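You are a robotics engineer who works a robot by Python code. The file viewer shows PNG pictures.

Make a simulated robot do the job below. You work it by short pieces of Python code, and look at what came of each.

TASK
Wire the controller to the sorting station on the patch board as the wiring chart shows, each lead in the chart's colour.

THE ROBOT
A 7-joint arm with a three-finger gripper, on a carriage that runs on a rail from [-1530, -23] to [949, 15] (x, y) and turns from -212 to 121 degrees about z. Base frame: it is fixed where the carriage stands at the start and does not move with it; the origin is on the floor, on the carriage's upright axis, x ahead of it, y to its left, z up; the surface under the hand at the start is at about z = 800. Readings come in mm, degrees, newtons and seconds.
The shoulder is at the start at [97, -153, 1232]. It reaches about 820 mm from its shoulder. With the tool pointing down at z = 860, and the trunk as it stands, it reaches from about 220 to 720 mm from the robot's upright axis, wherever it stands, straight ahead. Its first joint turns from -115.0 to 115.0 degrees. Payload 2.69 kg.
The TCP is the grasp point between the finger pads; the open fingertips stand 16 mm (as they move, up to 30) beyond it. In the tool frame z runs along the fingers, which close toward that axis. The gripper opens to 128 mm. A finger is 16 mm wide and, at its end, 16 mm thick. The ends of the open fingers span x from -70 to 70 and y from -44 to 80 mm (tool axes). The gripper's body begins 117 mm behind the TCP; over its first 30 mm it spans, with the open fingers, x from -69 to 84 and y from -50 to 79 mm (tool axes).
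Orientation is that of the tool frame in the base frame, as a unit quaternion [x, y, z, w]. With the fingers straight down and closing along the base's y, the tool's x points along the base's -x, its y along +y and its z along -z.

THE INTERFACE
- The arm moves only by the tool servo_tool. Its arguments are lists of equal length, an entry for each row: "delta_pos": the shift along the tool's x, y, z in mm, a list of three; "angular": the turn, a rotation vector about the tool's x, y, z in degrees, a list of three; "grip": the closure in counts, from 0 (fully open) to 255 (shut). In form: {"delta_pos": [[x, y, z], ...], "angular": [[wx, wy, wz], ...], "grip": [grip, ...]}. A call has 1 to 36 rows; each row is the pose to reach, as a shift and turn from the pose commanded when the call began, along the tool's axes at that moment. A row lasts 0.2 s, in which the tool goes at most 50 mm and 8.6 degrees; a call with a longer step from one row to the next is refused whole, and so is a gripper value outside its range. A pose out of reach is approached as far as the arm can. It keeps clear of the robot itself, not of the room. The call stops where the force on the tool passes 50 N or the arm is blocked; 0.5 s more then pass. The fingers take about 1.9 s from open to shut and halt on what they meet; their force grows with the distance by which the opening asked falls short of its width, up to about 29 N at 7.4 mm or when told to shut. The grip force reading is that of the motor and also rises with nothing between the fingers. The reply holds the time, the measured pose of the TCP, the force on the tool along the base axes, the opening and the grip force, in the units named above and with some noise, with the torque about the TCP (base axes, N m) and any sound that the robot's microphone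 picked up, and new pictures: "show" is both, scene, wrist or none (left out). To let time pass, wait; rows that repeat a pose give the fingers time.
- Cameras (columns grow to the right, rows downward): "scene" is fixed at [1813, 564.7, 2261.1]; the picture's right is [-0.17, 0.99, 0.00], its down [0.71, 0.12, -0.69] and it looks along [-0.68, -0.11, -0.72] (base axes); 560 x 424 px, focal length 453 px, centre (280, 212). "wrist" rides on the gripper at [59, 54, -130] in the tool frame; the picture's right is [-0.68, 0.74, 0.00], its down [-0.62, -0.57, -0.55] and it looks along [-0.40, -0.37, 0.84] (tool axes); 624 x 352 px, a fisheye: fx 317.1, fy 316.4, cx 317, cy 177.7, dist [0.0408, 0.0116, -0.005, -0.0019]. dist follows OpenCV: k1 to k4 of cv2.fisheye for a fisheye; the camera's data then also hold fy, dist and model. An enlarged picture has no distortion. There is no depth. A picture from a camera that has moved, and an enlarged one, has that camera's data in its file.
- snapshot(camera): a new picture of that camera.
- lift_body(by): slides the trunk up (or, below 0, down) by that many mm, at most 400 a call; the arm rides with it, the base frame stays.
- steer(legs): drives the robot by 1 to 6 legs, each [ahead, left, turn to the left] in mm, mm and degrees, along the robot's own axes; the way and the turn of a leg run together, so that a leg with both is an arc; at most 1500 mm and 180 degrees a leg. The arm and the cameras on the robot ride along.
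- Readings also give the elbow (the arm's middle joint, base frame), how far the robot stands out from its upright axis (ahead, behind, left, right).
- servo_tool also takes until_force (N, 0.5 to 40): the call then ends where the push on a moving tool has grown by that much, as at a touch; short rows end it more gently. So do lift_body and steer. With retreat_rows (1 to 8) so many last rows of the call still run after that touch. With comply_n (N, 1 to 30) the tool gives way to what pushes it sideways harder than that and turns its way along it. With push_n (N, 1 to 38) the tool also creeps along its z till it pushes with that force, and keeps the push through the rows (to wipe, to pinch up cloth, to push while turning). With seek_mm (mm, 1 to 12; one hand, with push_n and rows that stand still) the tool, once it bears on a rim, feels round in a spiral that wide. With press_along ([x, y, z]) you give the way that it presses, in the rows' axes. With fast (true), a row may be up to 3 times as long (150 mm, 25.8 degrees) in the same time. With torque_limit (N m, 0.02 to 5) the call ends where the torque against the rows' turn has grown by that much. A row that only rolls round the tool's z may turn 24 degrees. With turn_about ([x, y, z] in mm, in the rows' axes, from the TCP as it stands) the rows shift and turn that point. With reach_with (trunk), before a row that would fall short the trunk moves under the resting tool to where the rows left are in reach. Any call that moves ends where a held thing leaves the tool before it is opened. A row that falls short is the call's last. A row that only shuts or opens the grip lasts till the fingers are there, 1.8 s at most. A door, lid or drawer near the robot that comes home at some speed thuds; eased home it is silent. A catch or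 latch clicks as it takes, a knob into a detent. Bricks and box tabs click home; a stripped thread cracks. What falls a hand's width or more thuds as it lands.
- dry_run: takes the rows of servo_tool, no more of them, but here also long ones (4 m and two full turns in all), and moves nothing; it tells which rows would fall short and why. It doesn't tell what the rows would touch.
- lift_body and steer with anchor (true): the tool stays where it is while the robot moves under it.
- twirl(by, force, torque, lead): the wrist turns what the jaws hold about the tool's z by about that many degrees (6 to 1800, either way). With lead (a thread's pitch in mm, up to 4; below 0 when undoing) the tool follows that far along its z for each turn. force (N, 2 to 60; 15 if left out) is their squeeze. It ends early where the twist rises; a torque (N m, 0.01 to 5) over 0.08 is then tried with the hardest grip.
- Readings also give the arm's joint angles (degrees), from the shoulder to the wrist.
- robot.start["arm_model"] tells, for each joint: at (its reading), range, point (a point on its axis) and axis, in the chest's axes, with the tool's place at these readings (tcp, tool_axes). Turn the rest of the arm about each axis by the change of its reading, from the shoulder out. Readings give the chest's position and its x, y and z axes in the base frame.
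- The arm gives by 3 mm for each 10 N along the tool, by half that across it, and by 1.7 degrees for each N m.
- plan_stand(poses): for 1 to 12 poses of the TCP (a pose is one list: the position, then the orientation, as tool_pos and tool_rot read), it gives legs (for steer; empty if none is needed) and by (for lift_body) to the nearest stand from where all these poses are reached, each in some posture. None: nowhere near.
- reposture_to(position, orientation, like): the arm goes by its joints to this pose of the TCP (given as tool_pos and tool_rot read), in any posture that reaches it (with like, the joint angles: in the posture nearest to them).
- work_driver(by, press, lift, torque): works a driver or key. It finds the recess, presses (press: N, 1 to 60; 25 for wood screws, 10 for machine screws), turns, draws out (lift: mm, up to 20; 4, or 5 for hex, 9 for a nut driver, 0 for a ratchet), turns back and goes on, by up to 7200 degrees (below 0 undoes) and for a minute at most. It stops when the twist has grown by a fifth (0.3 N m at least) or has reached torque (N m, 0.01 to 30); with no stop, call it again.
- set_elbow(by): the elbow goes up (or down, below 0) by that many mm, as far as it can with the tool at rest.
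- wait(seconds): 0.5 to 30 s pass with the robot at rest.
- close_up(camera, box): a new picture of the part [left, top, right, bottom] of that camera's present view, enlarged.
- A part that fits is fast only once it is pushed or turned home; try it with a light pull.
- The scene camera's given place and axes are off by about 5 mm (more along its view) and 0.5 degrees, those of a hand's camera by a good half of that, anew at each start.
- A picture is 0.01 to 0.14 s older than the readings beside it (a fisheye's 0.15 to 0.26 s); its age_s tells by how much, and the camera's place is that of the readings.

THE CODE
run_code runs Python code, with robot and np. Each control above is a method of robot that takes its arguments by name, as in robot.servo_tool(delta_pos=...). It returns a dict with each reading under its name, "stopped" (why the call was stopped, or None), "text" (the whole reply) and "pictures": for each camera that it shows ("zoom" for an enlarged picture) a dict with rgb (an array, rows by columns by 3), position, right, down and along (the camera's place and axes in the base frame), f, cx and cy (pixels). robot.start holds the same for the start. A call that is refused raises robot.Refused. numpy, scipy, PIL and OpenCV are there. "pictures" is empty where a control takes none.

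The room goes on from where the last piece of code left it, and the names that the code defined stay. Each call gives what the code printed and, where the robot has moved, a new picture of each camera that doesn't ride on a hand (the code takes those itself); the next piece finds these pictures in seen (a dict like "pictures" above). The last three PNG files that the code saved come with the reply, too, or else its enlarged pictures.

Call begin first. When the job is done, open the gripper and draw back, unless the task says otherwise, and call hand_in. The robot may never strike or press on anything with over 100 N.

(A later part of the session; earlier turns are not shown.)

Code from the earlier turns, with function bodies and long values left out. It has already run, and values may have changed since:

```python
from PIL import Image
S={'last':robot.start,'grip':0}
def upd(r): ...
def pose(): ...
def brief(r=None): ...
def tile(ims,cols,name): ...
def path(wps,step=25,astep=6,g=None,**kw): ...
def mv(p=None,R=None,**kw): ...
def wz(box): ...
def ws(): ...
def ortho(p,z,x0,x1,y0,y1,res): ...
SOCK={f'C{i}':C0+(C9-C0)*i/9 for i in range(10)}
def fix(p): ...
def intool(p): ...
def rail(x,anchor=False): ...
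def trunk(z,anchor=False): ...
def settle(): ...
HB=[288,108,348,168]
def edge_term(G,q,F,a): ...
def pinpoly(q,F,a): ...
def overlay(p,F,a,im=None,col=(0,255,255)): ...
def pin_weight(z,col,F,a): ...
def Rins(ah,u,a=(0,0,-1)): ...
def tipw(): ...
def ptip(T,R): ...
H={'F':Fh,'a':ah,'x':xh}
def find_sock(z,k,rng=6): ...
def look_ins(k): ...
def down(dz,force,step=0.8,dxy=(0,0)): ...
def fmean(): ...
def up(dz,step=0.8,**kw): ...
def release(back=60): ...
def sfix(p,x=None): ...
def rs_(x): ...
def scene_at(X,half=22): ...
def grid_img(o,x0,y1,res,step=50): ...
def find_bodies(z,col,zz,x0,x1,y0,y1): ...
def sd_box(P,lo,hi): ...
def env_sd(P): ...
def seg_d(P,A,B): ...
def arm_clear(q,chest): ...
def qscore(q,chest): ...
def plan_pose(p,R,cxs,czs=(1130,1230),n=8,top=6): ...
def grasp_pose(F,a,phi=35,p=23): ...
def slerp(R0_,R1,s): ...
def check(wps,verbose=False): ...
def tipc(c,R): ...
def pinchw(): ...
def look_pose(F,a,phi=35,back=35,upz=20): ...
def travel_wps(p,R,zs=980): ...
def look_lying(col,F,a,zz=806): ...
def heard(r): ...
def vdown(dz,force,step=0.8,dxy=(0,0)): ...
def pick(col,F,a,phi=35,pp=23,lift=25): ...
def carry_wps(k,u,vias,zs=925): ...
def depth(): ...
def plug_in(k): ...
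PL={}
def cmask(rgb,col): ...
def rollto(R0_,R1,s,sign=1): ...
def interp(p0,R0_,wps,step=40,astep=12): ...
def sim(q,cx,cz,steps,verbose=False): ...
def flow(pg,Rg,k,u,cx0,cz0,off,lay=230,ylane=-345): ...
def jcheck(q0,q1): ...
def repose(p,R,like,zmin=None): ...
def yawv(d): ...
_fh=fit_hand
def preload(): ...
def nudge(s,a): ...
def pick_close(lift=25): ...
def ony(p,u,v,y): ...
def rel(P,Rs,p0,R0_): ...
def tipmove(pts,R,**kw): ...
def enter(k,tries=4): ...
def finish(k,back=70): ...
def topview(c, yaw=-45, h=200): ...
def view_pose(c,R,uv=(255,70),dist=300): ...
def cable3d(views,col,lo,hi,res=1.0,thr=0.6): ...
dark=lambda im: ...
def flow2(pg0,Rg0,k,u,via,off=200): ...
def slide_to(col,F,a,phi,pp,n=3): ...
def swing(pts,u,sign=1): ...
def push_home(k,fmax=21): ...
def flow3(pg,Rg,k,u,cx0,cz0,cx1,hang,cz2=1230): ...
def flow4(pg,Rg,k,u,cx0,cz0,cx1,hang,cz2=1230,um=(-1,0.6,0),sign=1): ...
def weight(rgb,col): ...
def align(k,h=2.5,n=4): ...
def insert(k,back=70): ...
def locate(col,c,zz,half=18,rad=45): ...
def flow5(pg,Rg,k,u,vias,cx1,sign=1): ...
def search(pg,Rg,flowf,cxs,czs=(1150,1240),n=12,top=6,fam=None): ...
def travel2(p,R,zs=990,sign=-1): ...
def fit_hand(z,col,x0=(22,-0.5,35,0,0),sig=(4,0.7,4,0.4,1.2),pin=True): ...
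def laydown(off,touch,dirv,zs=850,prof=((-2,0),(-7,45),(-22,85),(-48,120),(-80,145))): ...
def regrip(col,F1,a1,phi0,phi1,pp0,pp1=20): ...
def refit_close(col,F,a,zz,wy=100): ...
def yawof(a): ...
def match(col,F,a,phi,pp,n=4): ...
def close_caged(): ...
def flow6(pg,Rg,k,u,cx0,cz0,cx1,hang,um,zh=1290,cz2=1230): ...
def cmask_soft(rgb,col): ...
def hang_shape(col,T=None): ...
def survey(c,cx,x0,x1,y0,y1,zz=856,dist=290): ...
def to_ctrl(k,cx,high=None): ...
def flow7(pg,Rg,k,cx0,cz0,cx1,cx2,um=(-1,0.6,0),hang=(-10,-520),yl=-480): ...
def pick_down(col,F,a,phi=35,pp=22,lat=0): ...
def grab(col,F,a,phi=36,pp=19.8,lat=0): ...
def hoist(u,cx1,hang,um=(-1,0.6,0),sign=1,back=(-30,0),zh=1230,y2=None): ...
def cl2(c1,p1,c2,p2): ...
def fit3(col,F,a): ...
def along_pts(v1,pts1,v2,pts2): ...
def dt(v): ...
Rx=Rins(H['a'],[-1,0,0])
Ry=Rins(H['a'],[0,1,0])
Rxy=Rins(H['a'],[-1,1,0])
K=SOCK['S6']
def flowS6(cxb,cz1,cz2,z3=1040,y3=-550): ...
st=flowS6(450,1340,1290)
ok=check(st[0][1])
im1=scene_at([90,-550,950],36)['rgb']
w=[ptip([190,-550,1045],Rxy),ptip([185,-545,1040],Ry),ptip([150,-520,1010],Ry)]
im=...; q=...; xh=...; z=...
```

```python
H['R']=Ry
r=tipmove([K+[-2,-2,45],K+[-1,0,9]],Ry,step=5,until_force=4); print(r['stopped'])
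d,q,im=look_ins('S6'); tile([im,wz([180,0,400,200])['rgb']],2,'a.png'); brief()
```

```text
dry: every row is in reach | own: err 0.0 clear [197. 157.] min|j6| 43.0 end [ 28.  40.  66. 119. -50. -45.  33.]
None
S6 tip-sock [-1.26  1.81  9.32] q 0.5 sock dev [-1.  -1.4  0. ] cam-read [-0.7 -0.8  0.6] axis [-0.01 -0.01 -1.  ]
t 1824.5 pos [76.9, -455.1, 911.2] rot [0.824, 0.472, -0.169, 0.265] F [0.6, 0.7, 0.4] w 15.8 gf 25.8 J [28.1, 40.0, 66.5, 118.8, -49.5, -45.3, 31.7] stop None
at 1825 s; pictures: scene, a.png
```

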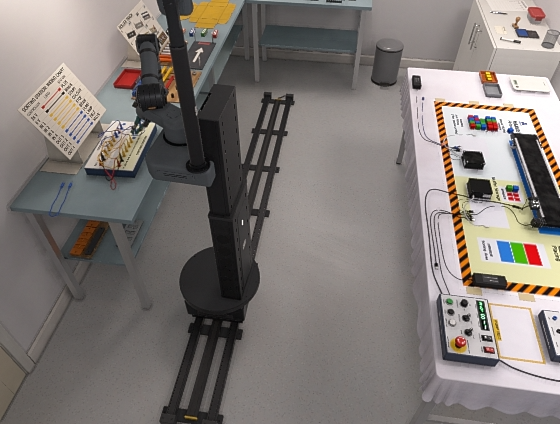

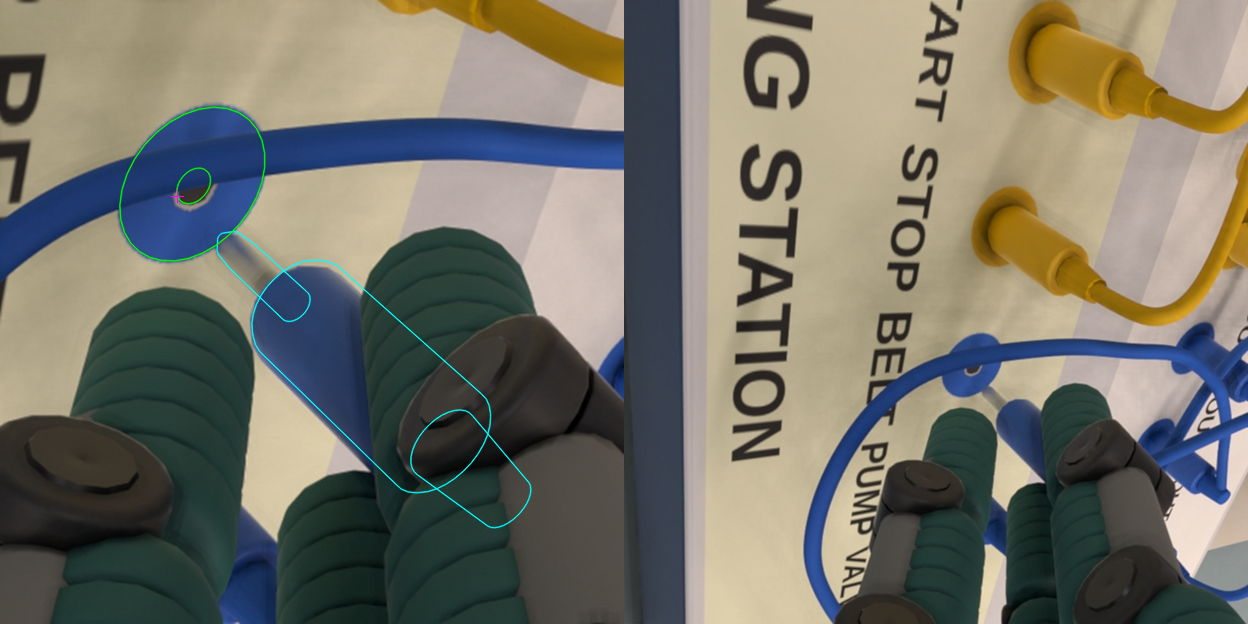

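```python
ok=insert('S6'); print(ok)
Image.fromarray(ws()['rgb']).save('b.png')
```

```text
S6 tip-sock [-1.26  1.8   9.32] q 0.5 sock dev [-1.  -1.4  0. ] cam-read [-0.7 -0.8  0.6] axis [-0.01 -0.01 -1.  ]
S6 tip-sock [-1.54 -0.09  2.52] q 0.42 sock dev [ 0.1 -2.4  0. ] cam-read [ 0.9 -0.7  0.2] axis [-0.01 -0.   -1.  ]
S6 tip-sock [0.42 0.01 2.7 ] q 0.36 sock dev [-1.  -1.8  0. ] cam-read [-1.4  1.   0.5] axis [-0.01 -0.   -1.  ]
enter depth -3.7 F [-0.1, -1.1, 4.4] free []
S6 tip-sock [ 0.58  0.37 -4.46] q 0.27 sock dev [ 0.6 -1.8  0. ] cam-read [ 0.3 -0.5 -0.7] axis [-0.01 -0.01 -1.  ]
enter depth -7.5 F [-0.7, -0.1, 0.5] stop []
 push depth -7.6 F [ 2.2 -0.1  4.9] []
 push depth -10.0 F [ 0.9  0.9 10.7] []
 push depth -14.2 F [2.7 0.2 8.7] ['heard: snap']
 seat depth -12.7 F [ 2.9  0.3 16.2] []
 eased -12.3 [ 2.8 -1.5  6.2]
S6 tip-sock [  0.35  -0.2  -13.23] q 0.21 sock dev [-1.1 -1.8  0. ] cam-read [-1.5 -0.6 -1.1] axis [-0.01 -0.01 -1.  ]
open F [-0.8, 0.3, -0.2] 20.4
t 1852.0 pos [81.6, -415.4, 955.6] rot [0.822, 0.471, -0.17, 0.272] F [-1.6, -1.4, -0.6] w 25.1 gf 0.2 J [32.0, 43.0, 57.5, 129.6, -54.2, -46.3, 29.6] stop None
True
at 1852 s; pictures: scene, a.png, b.png
```

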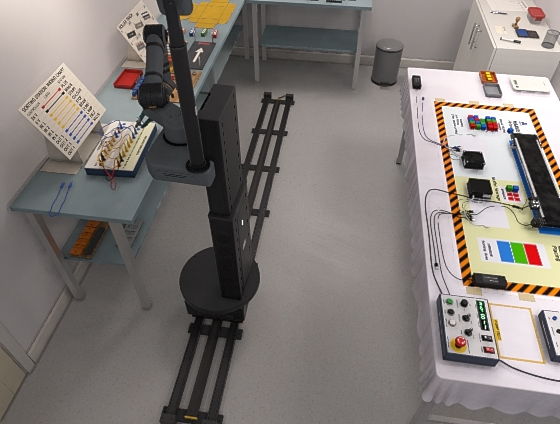

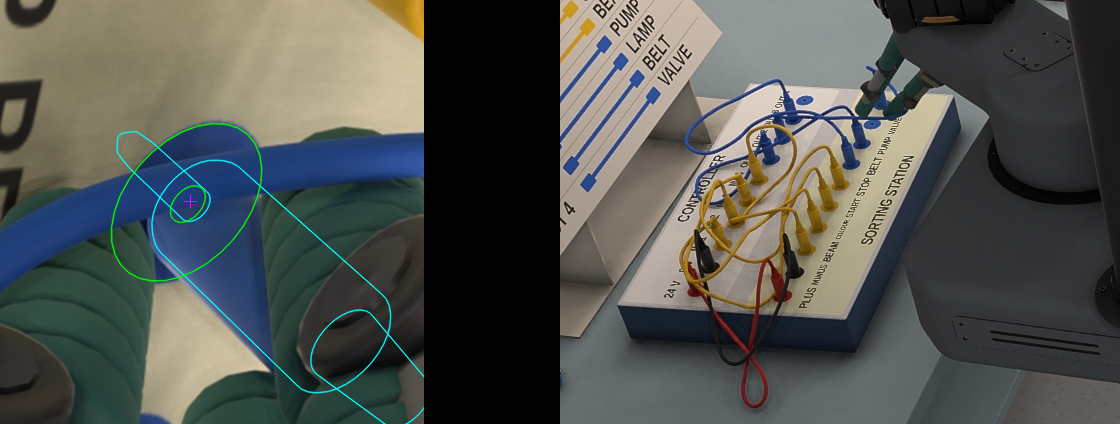

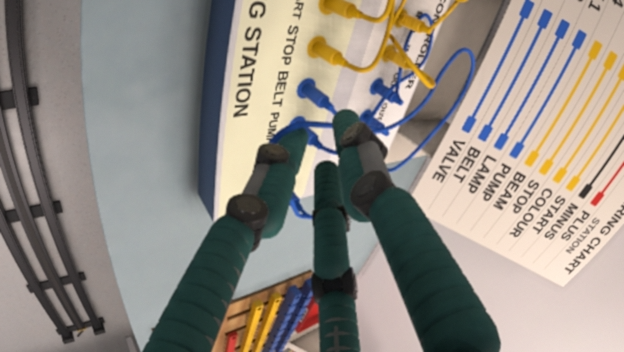

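```python
print(fmean()); tile([wz([230,80,400,250])['rgb'],scene_at([50,-470,920],14)['rgb']],2,'a.png')
```

```text
[-0.69 -2.1  -0.86]
at 1853 s; pictures: scene, a.png
```

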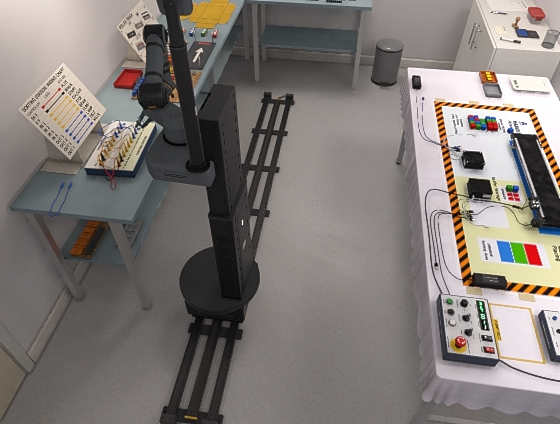

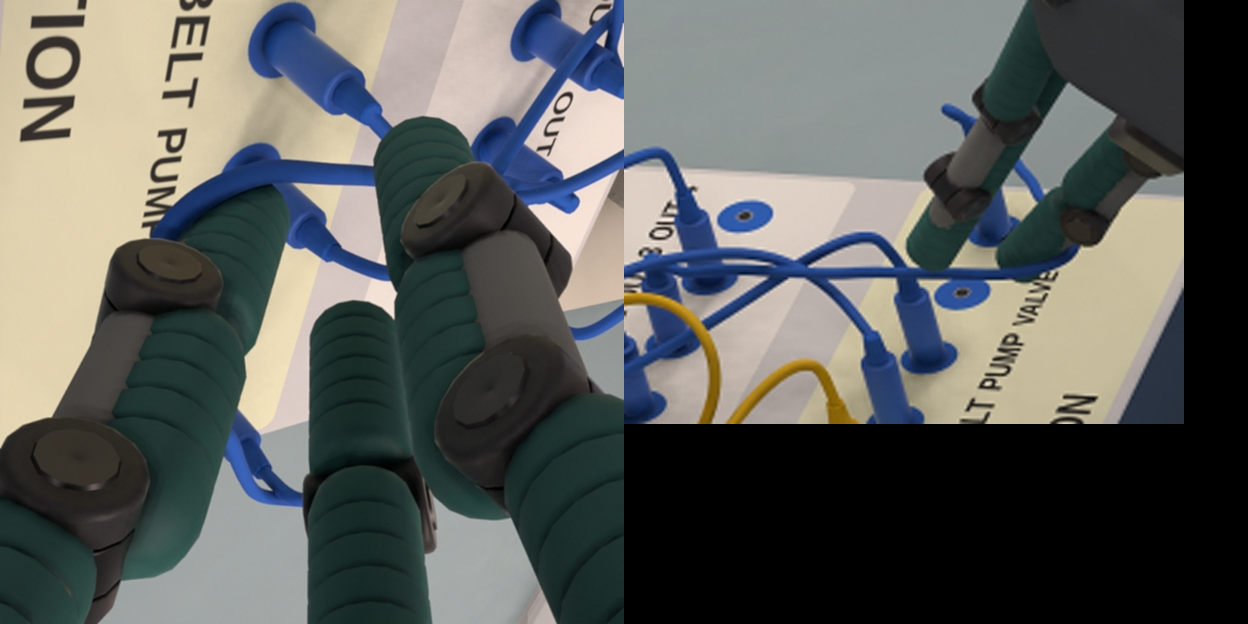

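```python
p,R=pose(); mv(p+[-10,-25,2],R,step=5); upd(robot.wait(seconds=1)); print(S['last']['wrist_force'])
im1=wz([230,80,400,250])['rgb']
p,R=pose(); mv(p+[-5,-10,20],R,step=4,until_force=3); upd(robot.wait(seconds=1)); print(S['last']['wrist_force'])
tile([im1,wz([180,40,400,260])['rgb']],2,'a.png'); Image.fromarray(scene_at([50,-490,900],18)['rgb']).save('b.png')
```

```text
[0.0, 0.0, 0.7]
[-0.1, -0.1, 0.4]
at 1858 s; pictures: scene, a.png, b.png
```

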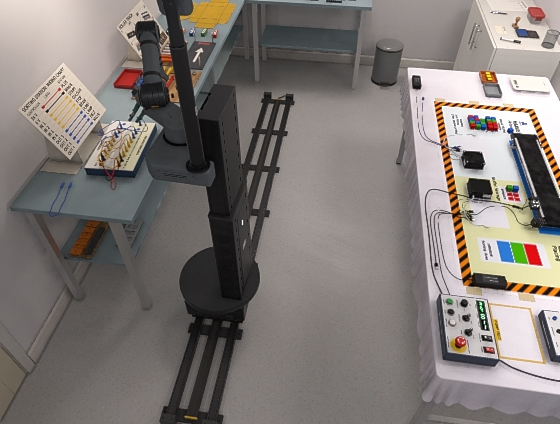

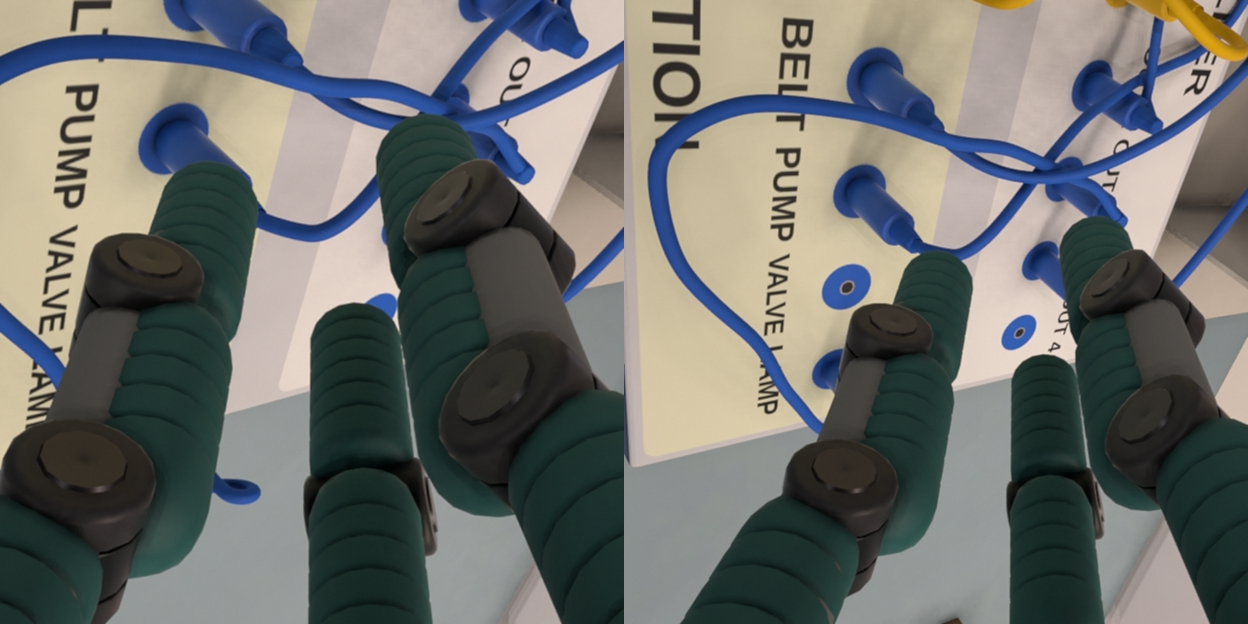

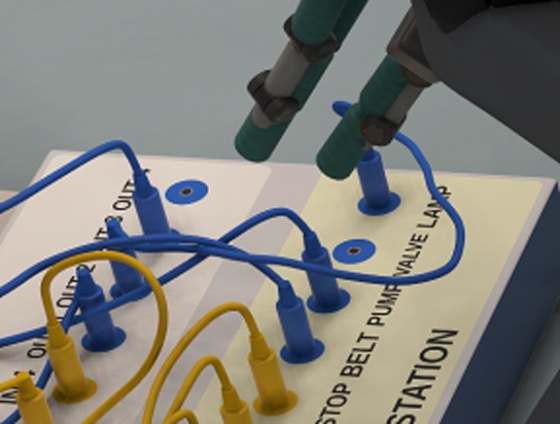

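```python
p,R=pose(); mv(p+[0,-20,100],R,step=10)
z,f=locate('blue',[425,-688],806,half=16,rad=50); Image.fromarray(scene_at([440,-660,806],30)['rgb']).save('a.png')
F4,a4=PL['+blue2'][0][:2]
pg,Rg=grasp_pose(F4,a4,35,20)
def flow8(cx0,cz0):
    st=flow6(pg,Rg,'S8',[0,1,0],cx0,cz0,170,[-190,-470],(-1,0.6,0))
    st[2]=('p',[(pp_+[0,(-520+669)*s,0],RR) for (pp_,RR),s in zip(st[2][1],(.25,.5,.75,1))])
    return st[:-1]+[('rail',300),st[-1]]
res=search(pg,Rg,flow8,[520,580,640,700],czs=(1100,1160,1220),fam=1,top=10)
```

```text
blue centre,yaw [ 423.23 -669.59 -169.89] q 0.8 0.69
blue centre,yaw [ 429.36 -706.9  -170.14] q 0.79 0.68
35 580 1160 [-37.  39.  83.  62. -93.  66. -31.] [ -22.   98.   60.  104.   74.   40. -134.]
35 580 1100 [-41.  43.  73.  68. -92.  67. -35.] [ -25.  100.   61.  101.   72.   40. -132.]
29 520 1100 [-34.  27.  72.  72. -89.  73. -33.] [ -14.   90.   59.  110.   81.   40. -143.]
28 580 1100 [-31.  31.  71.  75. -93.  67. -30.] [ -13.   89.   58.  111.   82.   40. -144.]
28 640 1160 [-40.  49.  85.  56. -95.  62. -35.] [ -27.  103.   61.   99.   70.   41. -129.]
25 520 1220 [-30.  22.  95.  50. -88.  73. -31.] [ -14.   90.   59.  110.   81.   40. -143.]
25 520 1220 [-28.  19.  94.  51. -88.  73. -30.] [ -10.   86.   58.  113.   85.   40. -147.]
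24 580 1100 [-28.  27.  70.  77. -93.  67. -28.] [ -10.   86.   58.  114.   85.   40. -148.]
24 520 1220 [-32.  24.  95.  49. -88.  73. -32.] [ -17.   93.   59.  108.   78.   40. -139.]
19 700 1100 [ -15.   26.   69.   80. -101.   60.  -25.] [  -5.   81.   57.  117.   89.   41. -153.]
at 1860 s; pictures: scene, a.png
```

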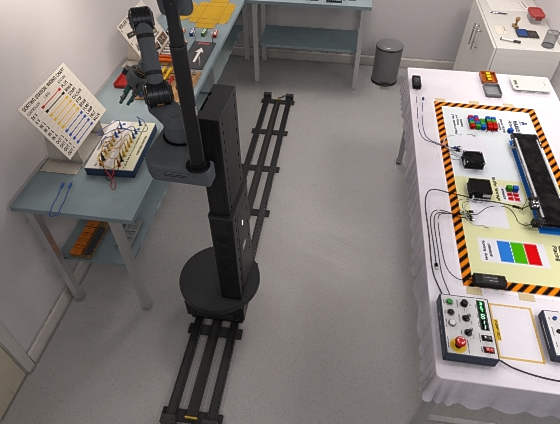

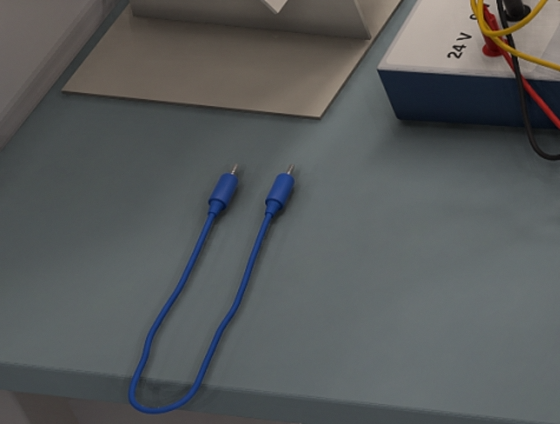

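```python
F4,a4=f[0][:2] if f[0][0][1]>f[1][0][1] else f[1][:2]; print(F4,a4)
rail(580); trunk(1240); brief()
lp,Rg=look_pose(F4,a4,35)
ok=repose(np.array([470,-540,1050.]),Rg,[-50,50,50,100,-91,70,-26],zmin=930); print(ok)
```

```text
[ 410.44 -671.87  806.  ] [-0.98 -0.18  0.  ]
t 1863.5 pos [212.0, -469.3, 1029.3] rot [0.822, 0.471, -0.169, 0.272] F [0.0, -0.8, -0.5] w 25.1 gf 0.0 J [40.1, 21.1, 32.8, 129.9, -75.6, -37.3, 67.1] stop None
repose [ -56.   56.   47.  110. -102.   63.  -15.] 0.2 clear(env,zmin,arm,self) [ 74. 924. 273. 158.]
not done
False
at 1863 s; pictures: scene
```

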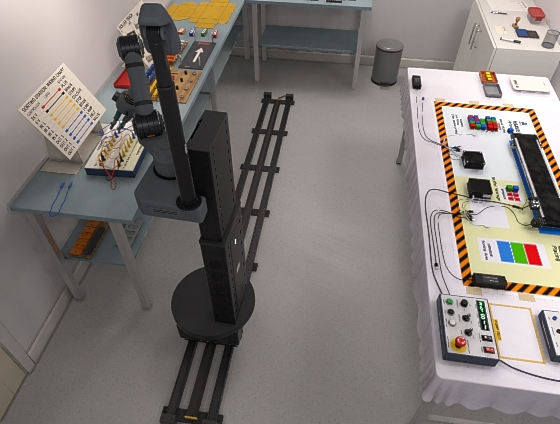

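```python
trunk(1325); ok=repose(np.array([470,-540,1135.]),Rg,[-50,50,50,100,-91,70,-26],zmin=980); print(ok)
if ok:
    trunk(1160); brief()
    w=[(np.array([500,-600,940.]),Rg),(lp+[10,0,40],Rg),(lp,Rg)]
    if check(w):
        path(w,step=12,g=210); F_,a_,q,im=look_lying('blue',F4,a4,806); brief(); tile([im,ws()['rgb']],2,'a.png')
```

```text
repose [ -56.   56.   46.  110. -102.   63.  -16.] 0.1 clear(env,zmin,arm,self) [ 157. 1007.  316.  158.]
t 1868.4 pos [469.9, -541.5, 1134.7] rot [0.153, 0.873, -0.159, -0.434] F [0.1, -0.5, 0.3] w 25.1 gf 0.0 J [-52.6, 51.4, 44.8, 112.5, -101.4, 63.4, -15.1] stop None
True
t 1871.1 pos [470.5, -540.1, 977.0] rot [0.155, 0.873, -0.158, -0.435] F [-0.1, 1.3, 0.2] w 25.1 gf 0.1 J [-52.1, 50.8, 44.8, 112.8, -101.5, 63.4, -14.6] stop None
dry: every row is in reach | own: err 0.1 clear [135. 199.] min|j6| 65.0 end [-38.  31.  78.  70. -92.  69. -27.]
lying [ 424.03 -669.46 -170.09] q 0.79 moved [0.8 0.2 0. ]
t 1875.6 pos [486.8, -658.2, 848.0] rot [0.151, 0.874, -0.159, -0.434] F [0.2, -0.1, 0.0] w 21.9 gf 0.0 J [-37.2, 29.8, 77.2, 71.5, -92.4, 68.6, -26.4] stop None
at 1876 s; pictures: scene, a.png
```

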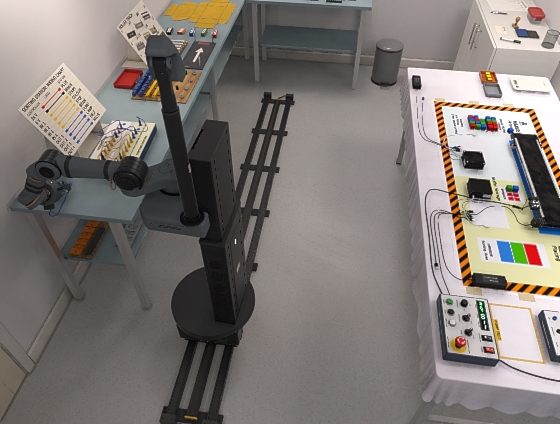

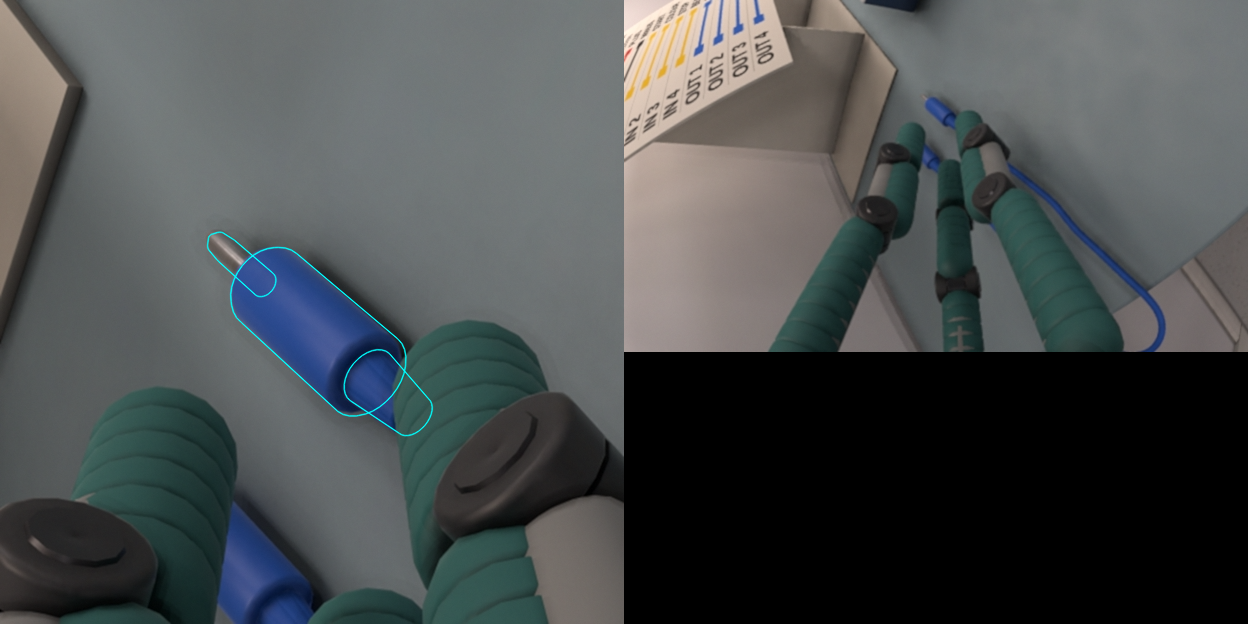

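```python
ok=grab('blue',F_,a_,35,19.8); print(ok); brief()
```

```text
close refit q 0.93 d [-2.8  2.7 -4.7]
close refit q 0.94 d [-0.1  0.2 -5.5]
touch1 2.3 True
touch2 0.8 True w 17.7
preload [-0.6, 0.1, 5.9] z 0.7 q 0.94 along 2.2 lat 1.0 dz -1.4
after nudge -1.1 -0.2
closed w 16.1 26.9 [-0.2, -0.2, 4.0]
lifted w 16.1
(body-only fit)
hand [19.99 -0.54 36.08 -0.12  0.62] 0.92
True
t 1896.8 pos [447.6, -664.8, 850.5] rot [0.156, 0.874, -0.157, -0.433] F [-0.3, 0.1, 0.1] w 16.1 gf 26.8 J [-33.2, 29.8, 76.9, 71.2, -93.9, 66.4, -27.0] stop None
at 1897 s; pictures: scene, a.png
```

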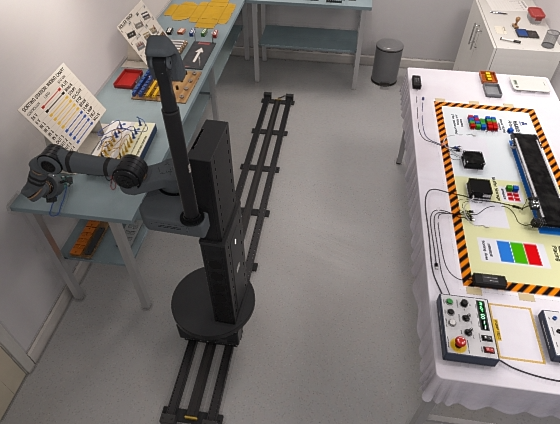

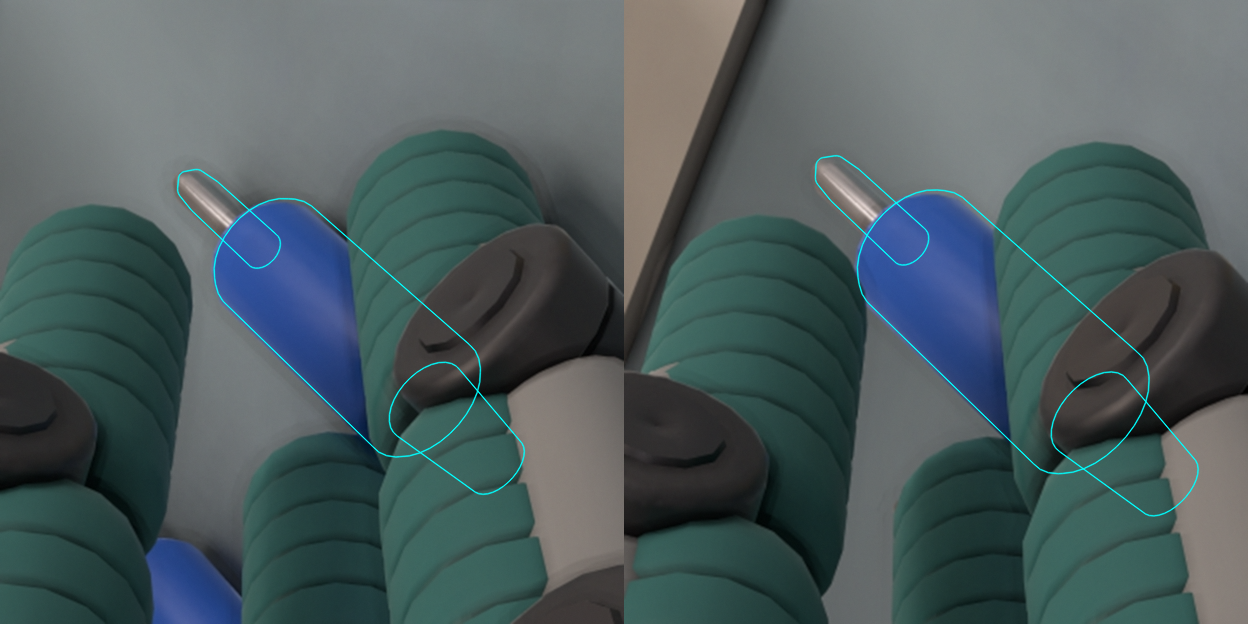

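```python
ok=hoist([0,1,0],170,[-190,-470,1175],back=(40,35),zh=1300,y2=-510); print(ok)
if ok:
    T=tipw(); zs_=scene_at(T+[10,-20,-150],42); v=fix(ws())
    tile([zs_['rgb'],wz([180,0,400,200])['rgb']],2,'a.png'); Image.fromarray(v['rgb']).save('b.png')
```

```text
dry: every row is in reach | own: err 0.1 clear [283. 143.] min|j6| 52.0 end [ 13.  62.  12. 101.  18.  76. -85.]
dry: every row is in reach | own: err 0.0 clear [505. 175.] min|j6| 53.0 end [  12.   64.   26.  113.   39.   53. -101.]
t 1921.9 pos [-193.7, -446.7, 1226.9] rot [0.825, 0.473, -0.16, 0.263] F [0.6, 0.0, -0.8] w 16.1 gf 25.8 J [11.7, 64.2, 25.7, 112.7, 38.7, 53.3, -100.9] stop None
[-194.3  -470.37 1174.26]
True
at 1922 s; pictures: scene, a.png, b.png
```

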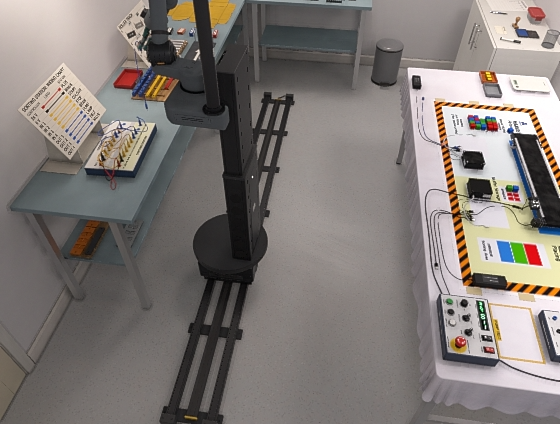

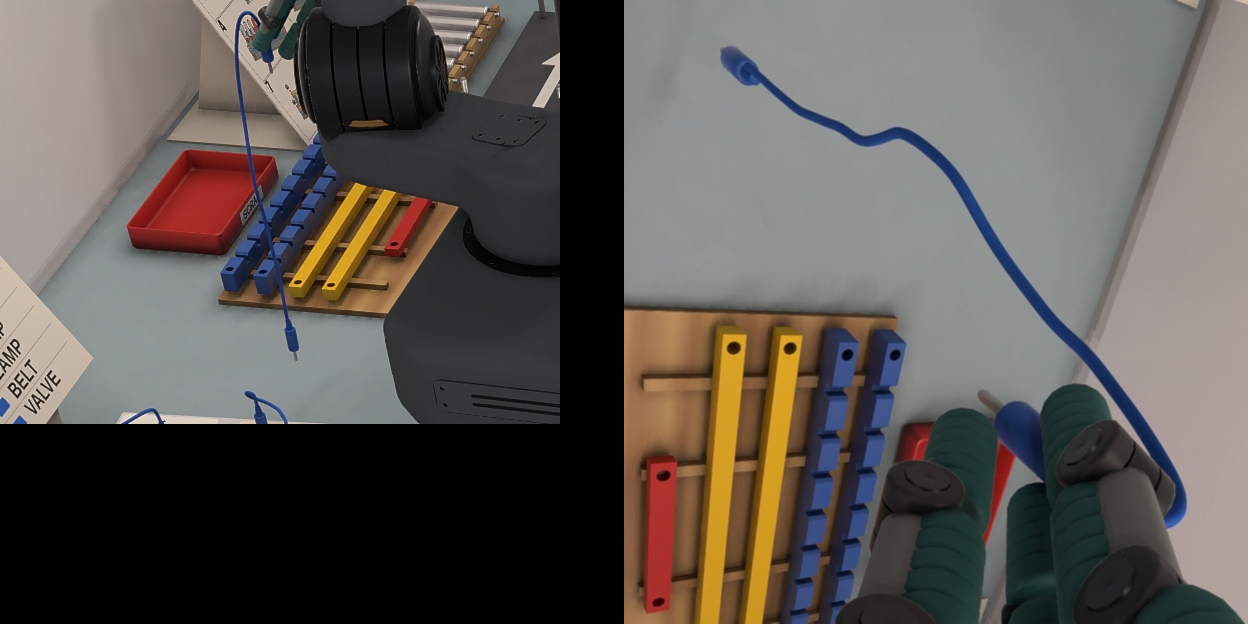

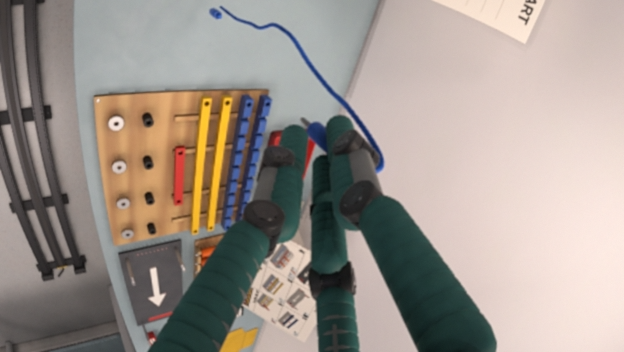

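```python
off=np.array([2,-42,-319.]); Ri=H['R']
rail(230); r=tipmove([np.r_[-100,-385+42,1158]],Ri,step=8); trunk(1290,anchor=True); upd(robot.wait(seconds=2)); brief(); print(tipw())
r=laydown(off,[-98,-385],yawv(222),zs=800,prof=((-2,0),(-10,35),(-30,65),(-60,90),(-110,115),(-150,135)))
trunk(1200,anchor=True); rail(150,anchor=True); settle(); brief(); print(tipw())
z,f=locate('blue',[-135,-410],806,half=30,rad=70)
tile([z['rgb'],ws()['rgb']],2,'a.png')
```

```text
dry: every row is in reach | own: err 0.0 clear [515.  96.] min|j6| 54.0 end [  17.   82.   20.  130.   34.   58. -125.]
t 1933.7 pos [-97.2, -319.3, 1212.3] rot [0.823, 0.475, -0.161, 0.267] F [0.1, 1.1, -0.1] w 16.1 gf 26.5 J [19.1, 79.7, 8.3, 124.5, 21.5, 72.4, -115.7] stop None
[ -97.63 -343.4  1159.85]
dry: every row is in reach | own: err 0.0 clear [515.  93.] min|j6| 68.0 end [  18.   80.   11.  126.   25.   68. -117.]
dry: every row is in reach | own: err 0.0 clear [308.  95.] min|j6| 47.0 end [  16.   67.   52.  102.   52.   47. -122.]
t 1950.3 pos [-196.7, -409.5, 1024.2] rot [0.825, 0.471, -0.163, 0.267] F [0.0, 0.6, -0.3] w 15.9 gf 26.4 J [9.0, 73.5, 28.8, 121.5, 47.5, 49.6, -117.5] stop None
[-197.39 -433.7   971.81]
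at 1950 s; pictures: scene, a.png
```

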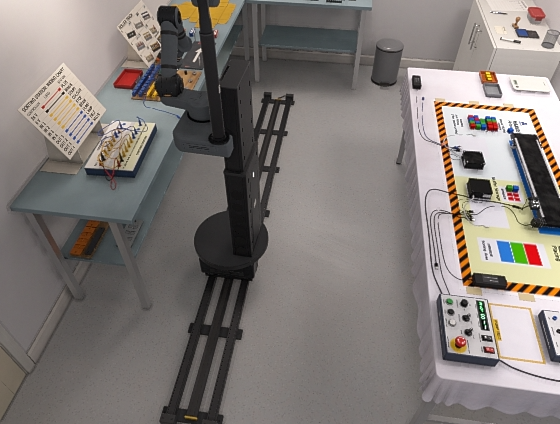

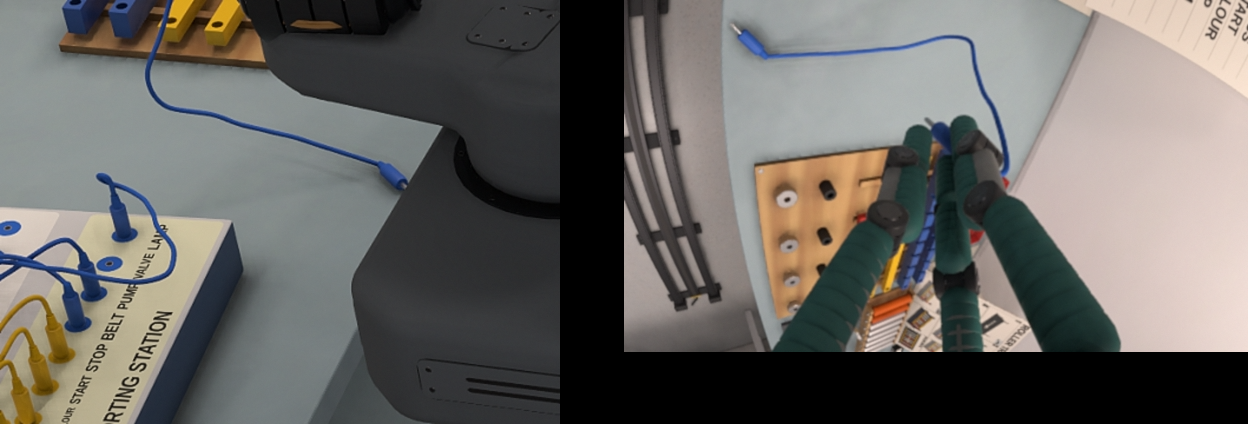

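```python
tipmove([[-190,-480,960],[-170,-510,935]],Ri,step=6); settle()
z,f=locate('blue',[-180,-370],806,half=30,rad=75); im1=z['rgb']; w1=ws()['rgb']
rail(260); settle(); print(tipw())
v=fix(ws()); tile([im1,w1,scene_at([-120,-480,850],30)['rgb'],v['rgb']],2,'a.png')
```

```text
dry: every row is in reach | own: err 0.0 clear [282. 161.] min|j6| 41.0 end [  -1.   71.   37.  118.   62.   41. -117.]
blue centre,yaw [-143.45 -397.52   49.43] q 0.47 0.44
[ -61.79 -508.53  934.08]
at 1957 s; pictures: scene, a.png
```

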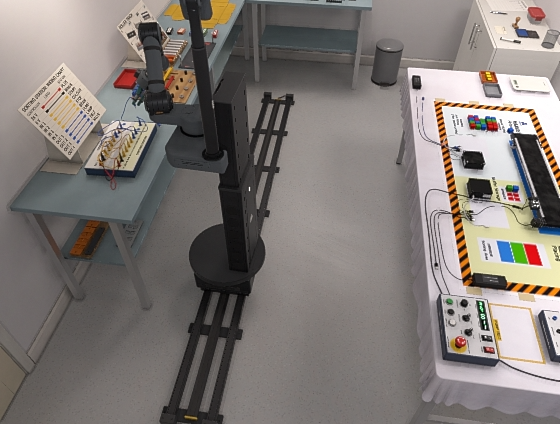

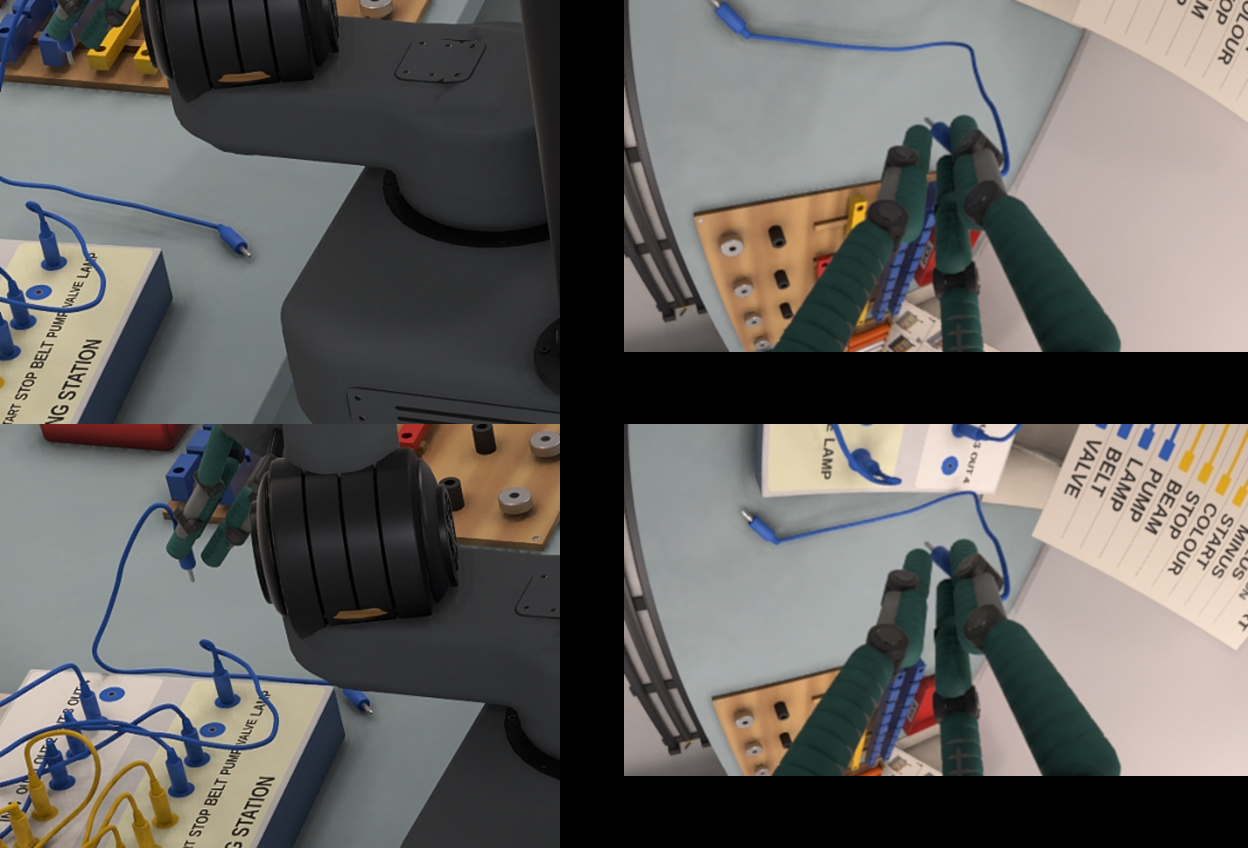

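```python
K=SOCK['S8']; Rv=Rins(H['a'],[0.26,0.97,0])
w=[ptip([-70,-505,950],Rv)]
if check(w): path(w,step=8,astep=3)
rail(335); print(tipw()); r=tipmove([K+[0,-3,85]],Rv,step=6); settle(); brief()
v=fix(ws()); o=grid_img(ortho(v,806,-200,40,-600,-360,0.4),-200,-360,0.4,40)
tile([o,v['rgb']],2,'a.png'); Image.fromarray(scene_at([-20,-530,880],22)['rgb']).save('b.png')
```

```text
dry: every row is in reach | own: err 0.0 clear [274. 177.] min|j6| 33.0 end [  -9.   77.   32.  122.   77.   33. -111.]
[   2.48 -501.98  951.02]
dry: every row is in reach | own: err 0.0 clear [268. 176.] min|j6| 34.0 end [ -12.   82.   35.  122.   80.   34. -118.]
t 1961.9 pos [10.8, -467.4, 988.5] rot [0.88, 0.361, -0.192, 0.241] F [0.1, 0.8, 0.0] w 15.9 gf 26.7 J [-11.8, 81.7, 34.9, 121.7, 79.4, 33.7, -116.8] stop None
at 1962 s; pictures: scene, a.png, b.png
```

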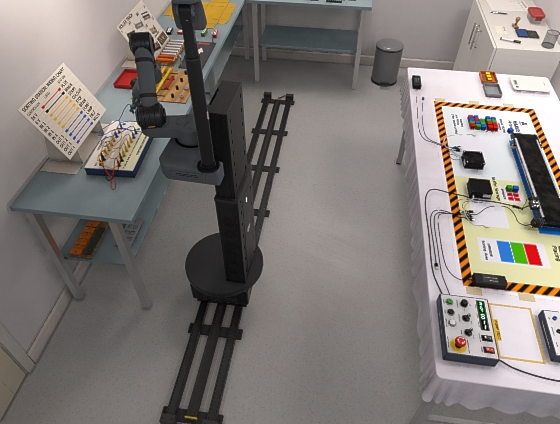

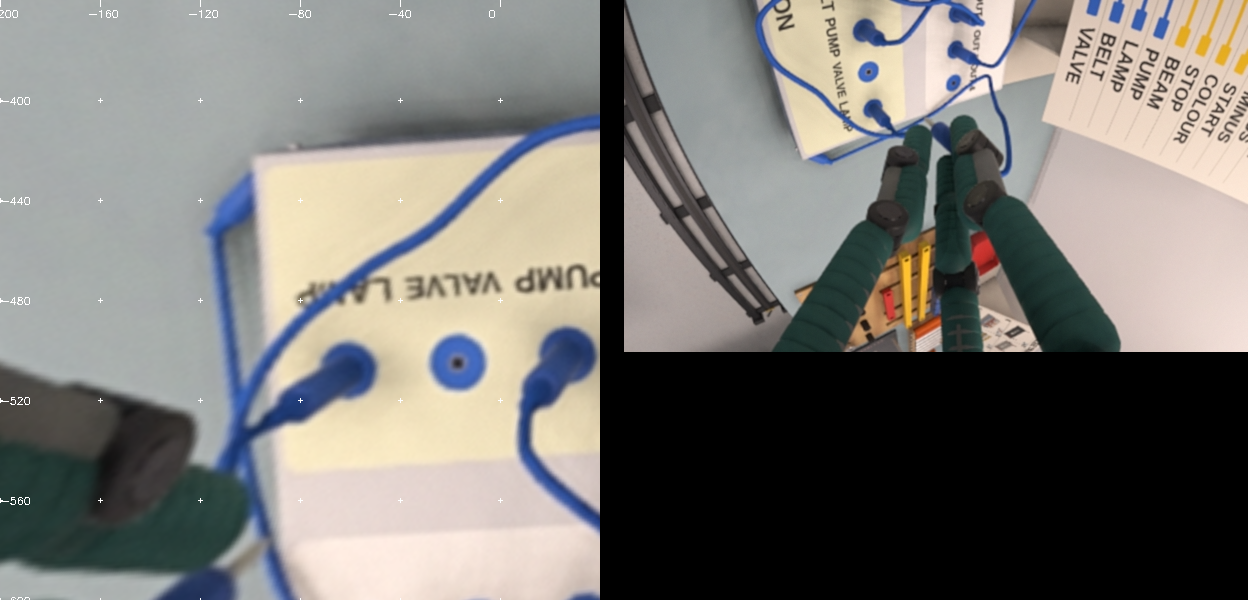

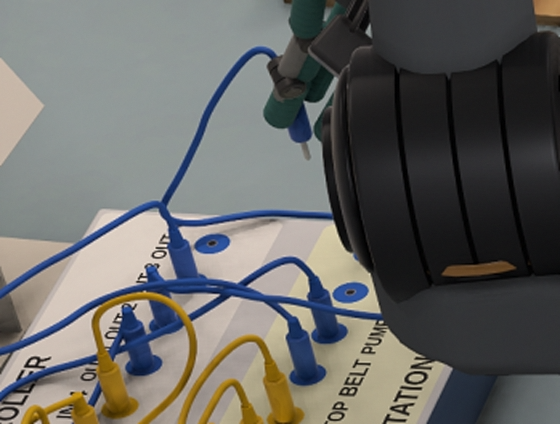

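```python
H['R']=Rv
r=tipmove([K+[-1,-3,45],K+[0,0,9]],Rv,step=5,until_force=4); print(r['stopped'])
d,q,im=look_ins('S8'); tile([im,wz([150,0,420,240])['rgb']],2,'a.png'); brief()
```

```text
dry: every row is in reach | own: err 0.0 clear [195. 178.] min|j6| 34.0 end [ -20.   91.   51.  114.   92.   35. -133.]
None
S8 tip-sock [-0.14  0.56  7.77] q 0.59 sock dev [-0.1 -1.7  0. ] cam-read [-0.7 -1.2  0.3] axis [-0.01 -0.   -1.  ]
t 1966.2 pos [11.0, -463.5, 909.5] rot [0.879, 0.362, -0.196, 0.242] F [1.3, 0.8, -0.1] w 15.9 gf 26.1 J [-22.1, 93.0, 51.5, 112.8, 92.6, 34.9, -133.7] stop None
at 1966 s; pictures: scene, a.png
```

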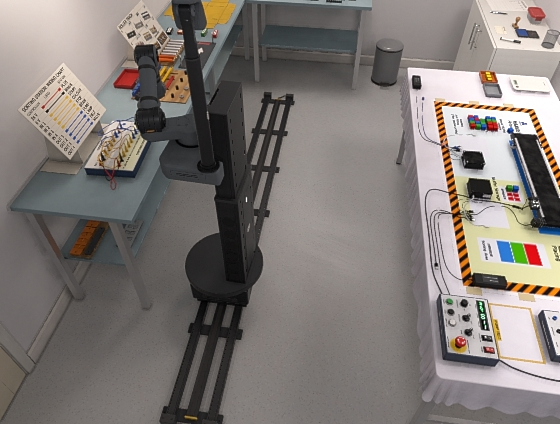

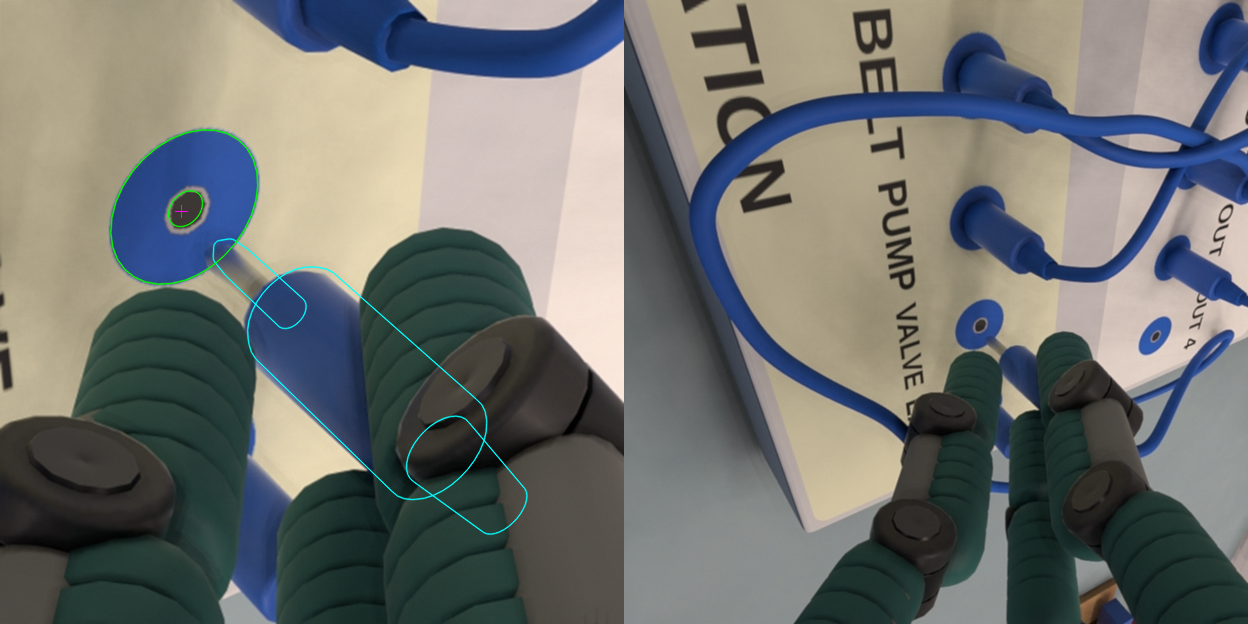

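```python
print(H['x'])
p,R=pose(); mv(p+[0,0,14],R,step=5); settle()
z=wz(HB); c=_fh(z,'blue',(20,-0.5,38,0,0),(4,0.7,4,0.4,1.2),True); print(c[2],c[3])
tile([c[4],overlay(intool(z),H['F'],H['a'])],2,'a.png')
```

```text
[19.99 -0.54 36.08 -0.12  0.62]
[19.46 -0.53 38.45  0.07 -0.11] 0.60137045
at 1968 s; pictures: scene, a.png
```

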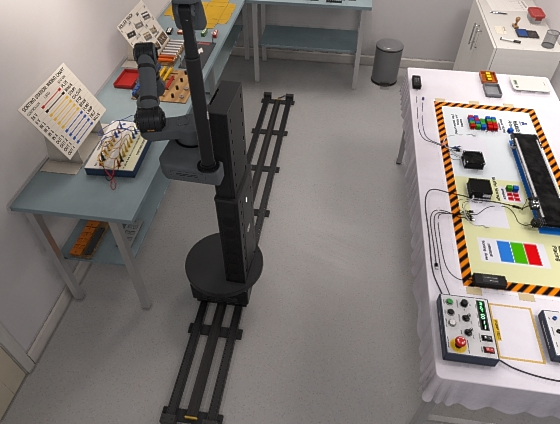

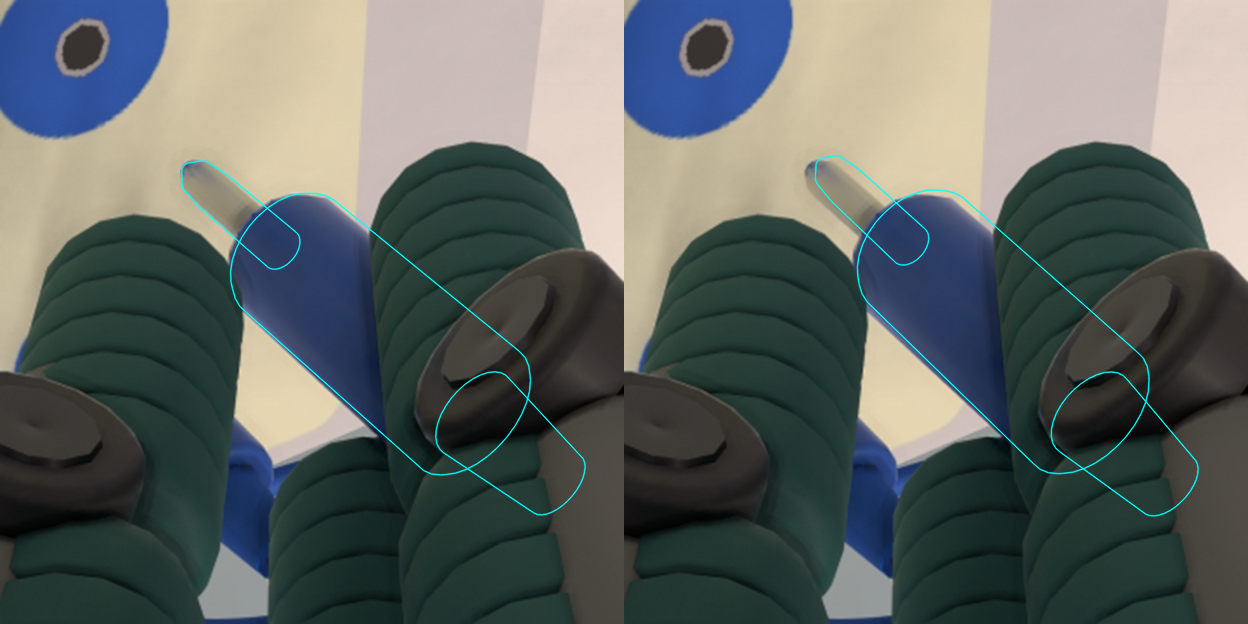

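```python
H.update(F=c[0],a=c[1],x=c[2])
r=tipmove([K+[0,0,9]],Rv,step=5); settle()
im=align('S8'); ok=False
if H['q']>=0.2 and np.linalg.norm(H['d'][:2])<=1.6:
    ok=plug_in('S8')
else: Image.fromarray(im).save('a.png')
print(ok); brief()
```

```text
dry: every row is in reach | own: err 0.0 clear [194. 179.] min|j6| 35.0 end [ -21.   92.   51.  113.   92.   35. -132.]
S8 tip-sock [0.96 0.08 9.52] q 0.58 sock dev [-0.5 -1.6  0. ] cam-read [ 0.9 -1.   0.1] axis [-0.    0.04 -1.  ]
S8 tip-sock [-0.04 -1.33  2.05] q 0.46 sock dev [-0.3 -0.4  0. ] cam-read [-1.2  0.  -0.1] axis [-0.    0.04 -1.  ]
S8 tip-sock [-0.12 -0.27  2.05] q 0.45 sock dev [ 0.4 -0.5  0. ] cam-read [ 0.1 -0.   0.2] axis [-0.    0.04 -1.  ]
enter depth -4.6 F [2.3, 0.4, 3.0] free []
 push depth -7.4 F [ 1.8 -0.2  5.7] []
 push depth -8.0 F [ 2.7 -0.2 10.7] []
 push depth -11.5 F [2.  0.3 8.8] ['heard: snap']
 seat depth -11.9 F [ 2.9  0.  12.4] []
 seat depth -12.0 F [ 3.2  2.  16.8] []
 eased -11.9 [3.3 0.2 8.4]
S8 tip-sock [  0.36   1.06 -12.24] q 0.23 sock dev [-0.3 -1.9  0. ] cam-read [-0.5 -1.4 -0.3] axis [-0.    0.03 -1.  ]
True
t 1985.5 pos [10.6, -463.9, 889.4] rot [0.876, 0.364, -0.196, 0.247] F [3.7, 0.1, 9.0] w 15.9 gf 26.7 J [-23.5, 94.6, 56.1, 109.4, 93.4, 36.0, -136.0] stop None
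at 1986 s; pictures: scene, a.png
```

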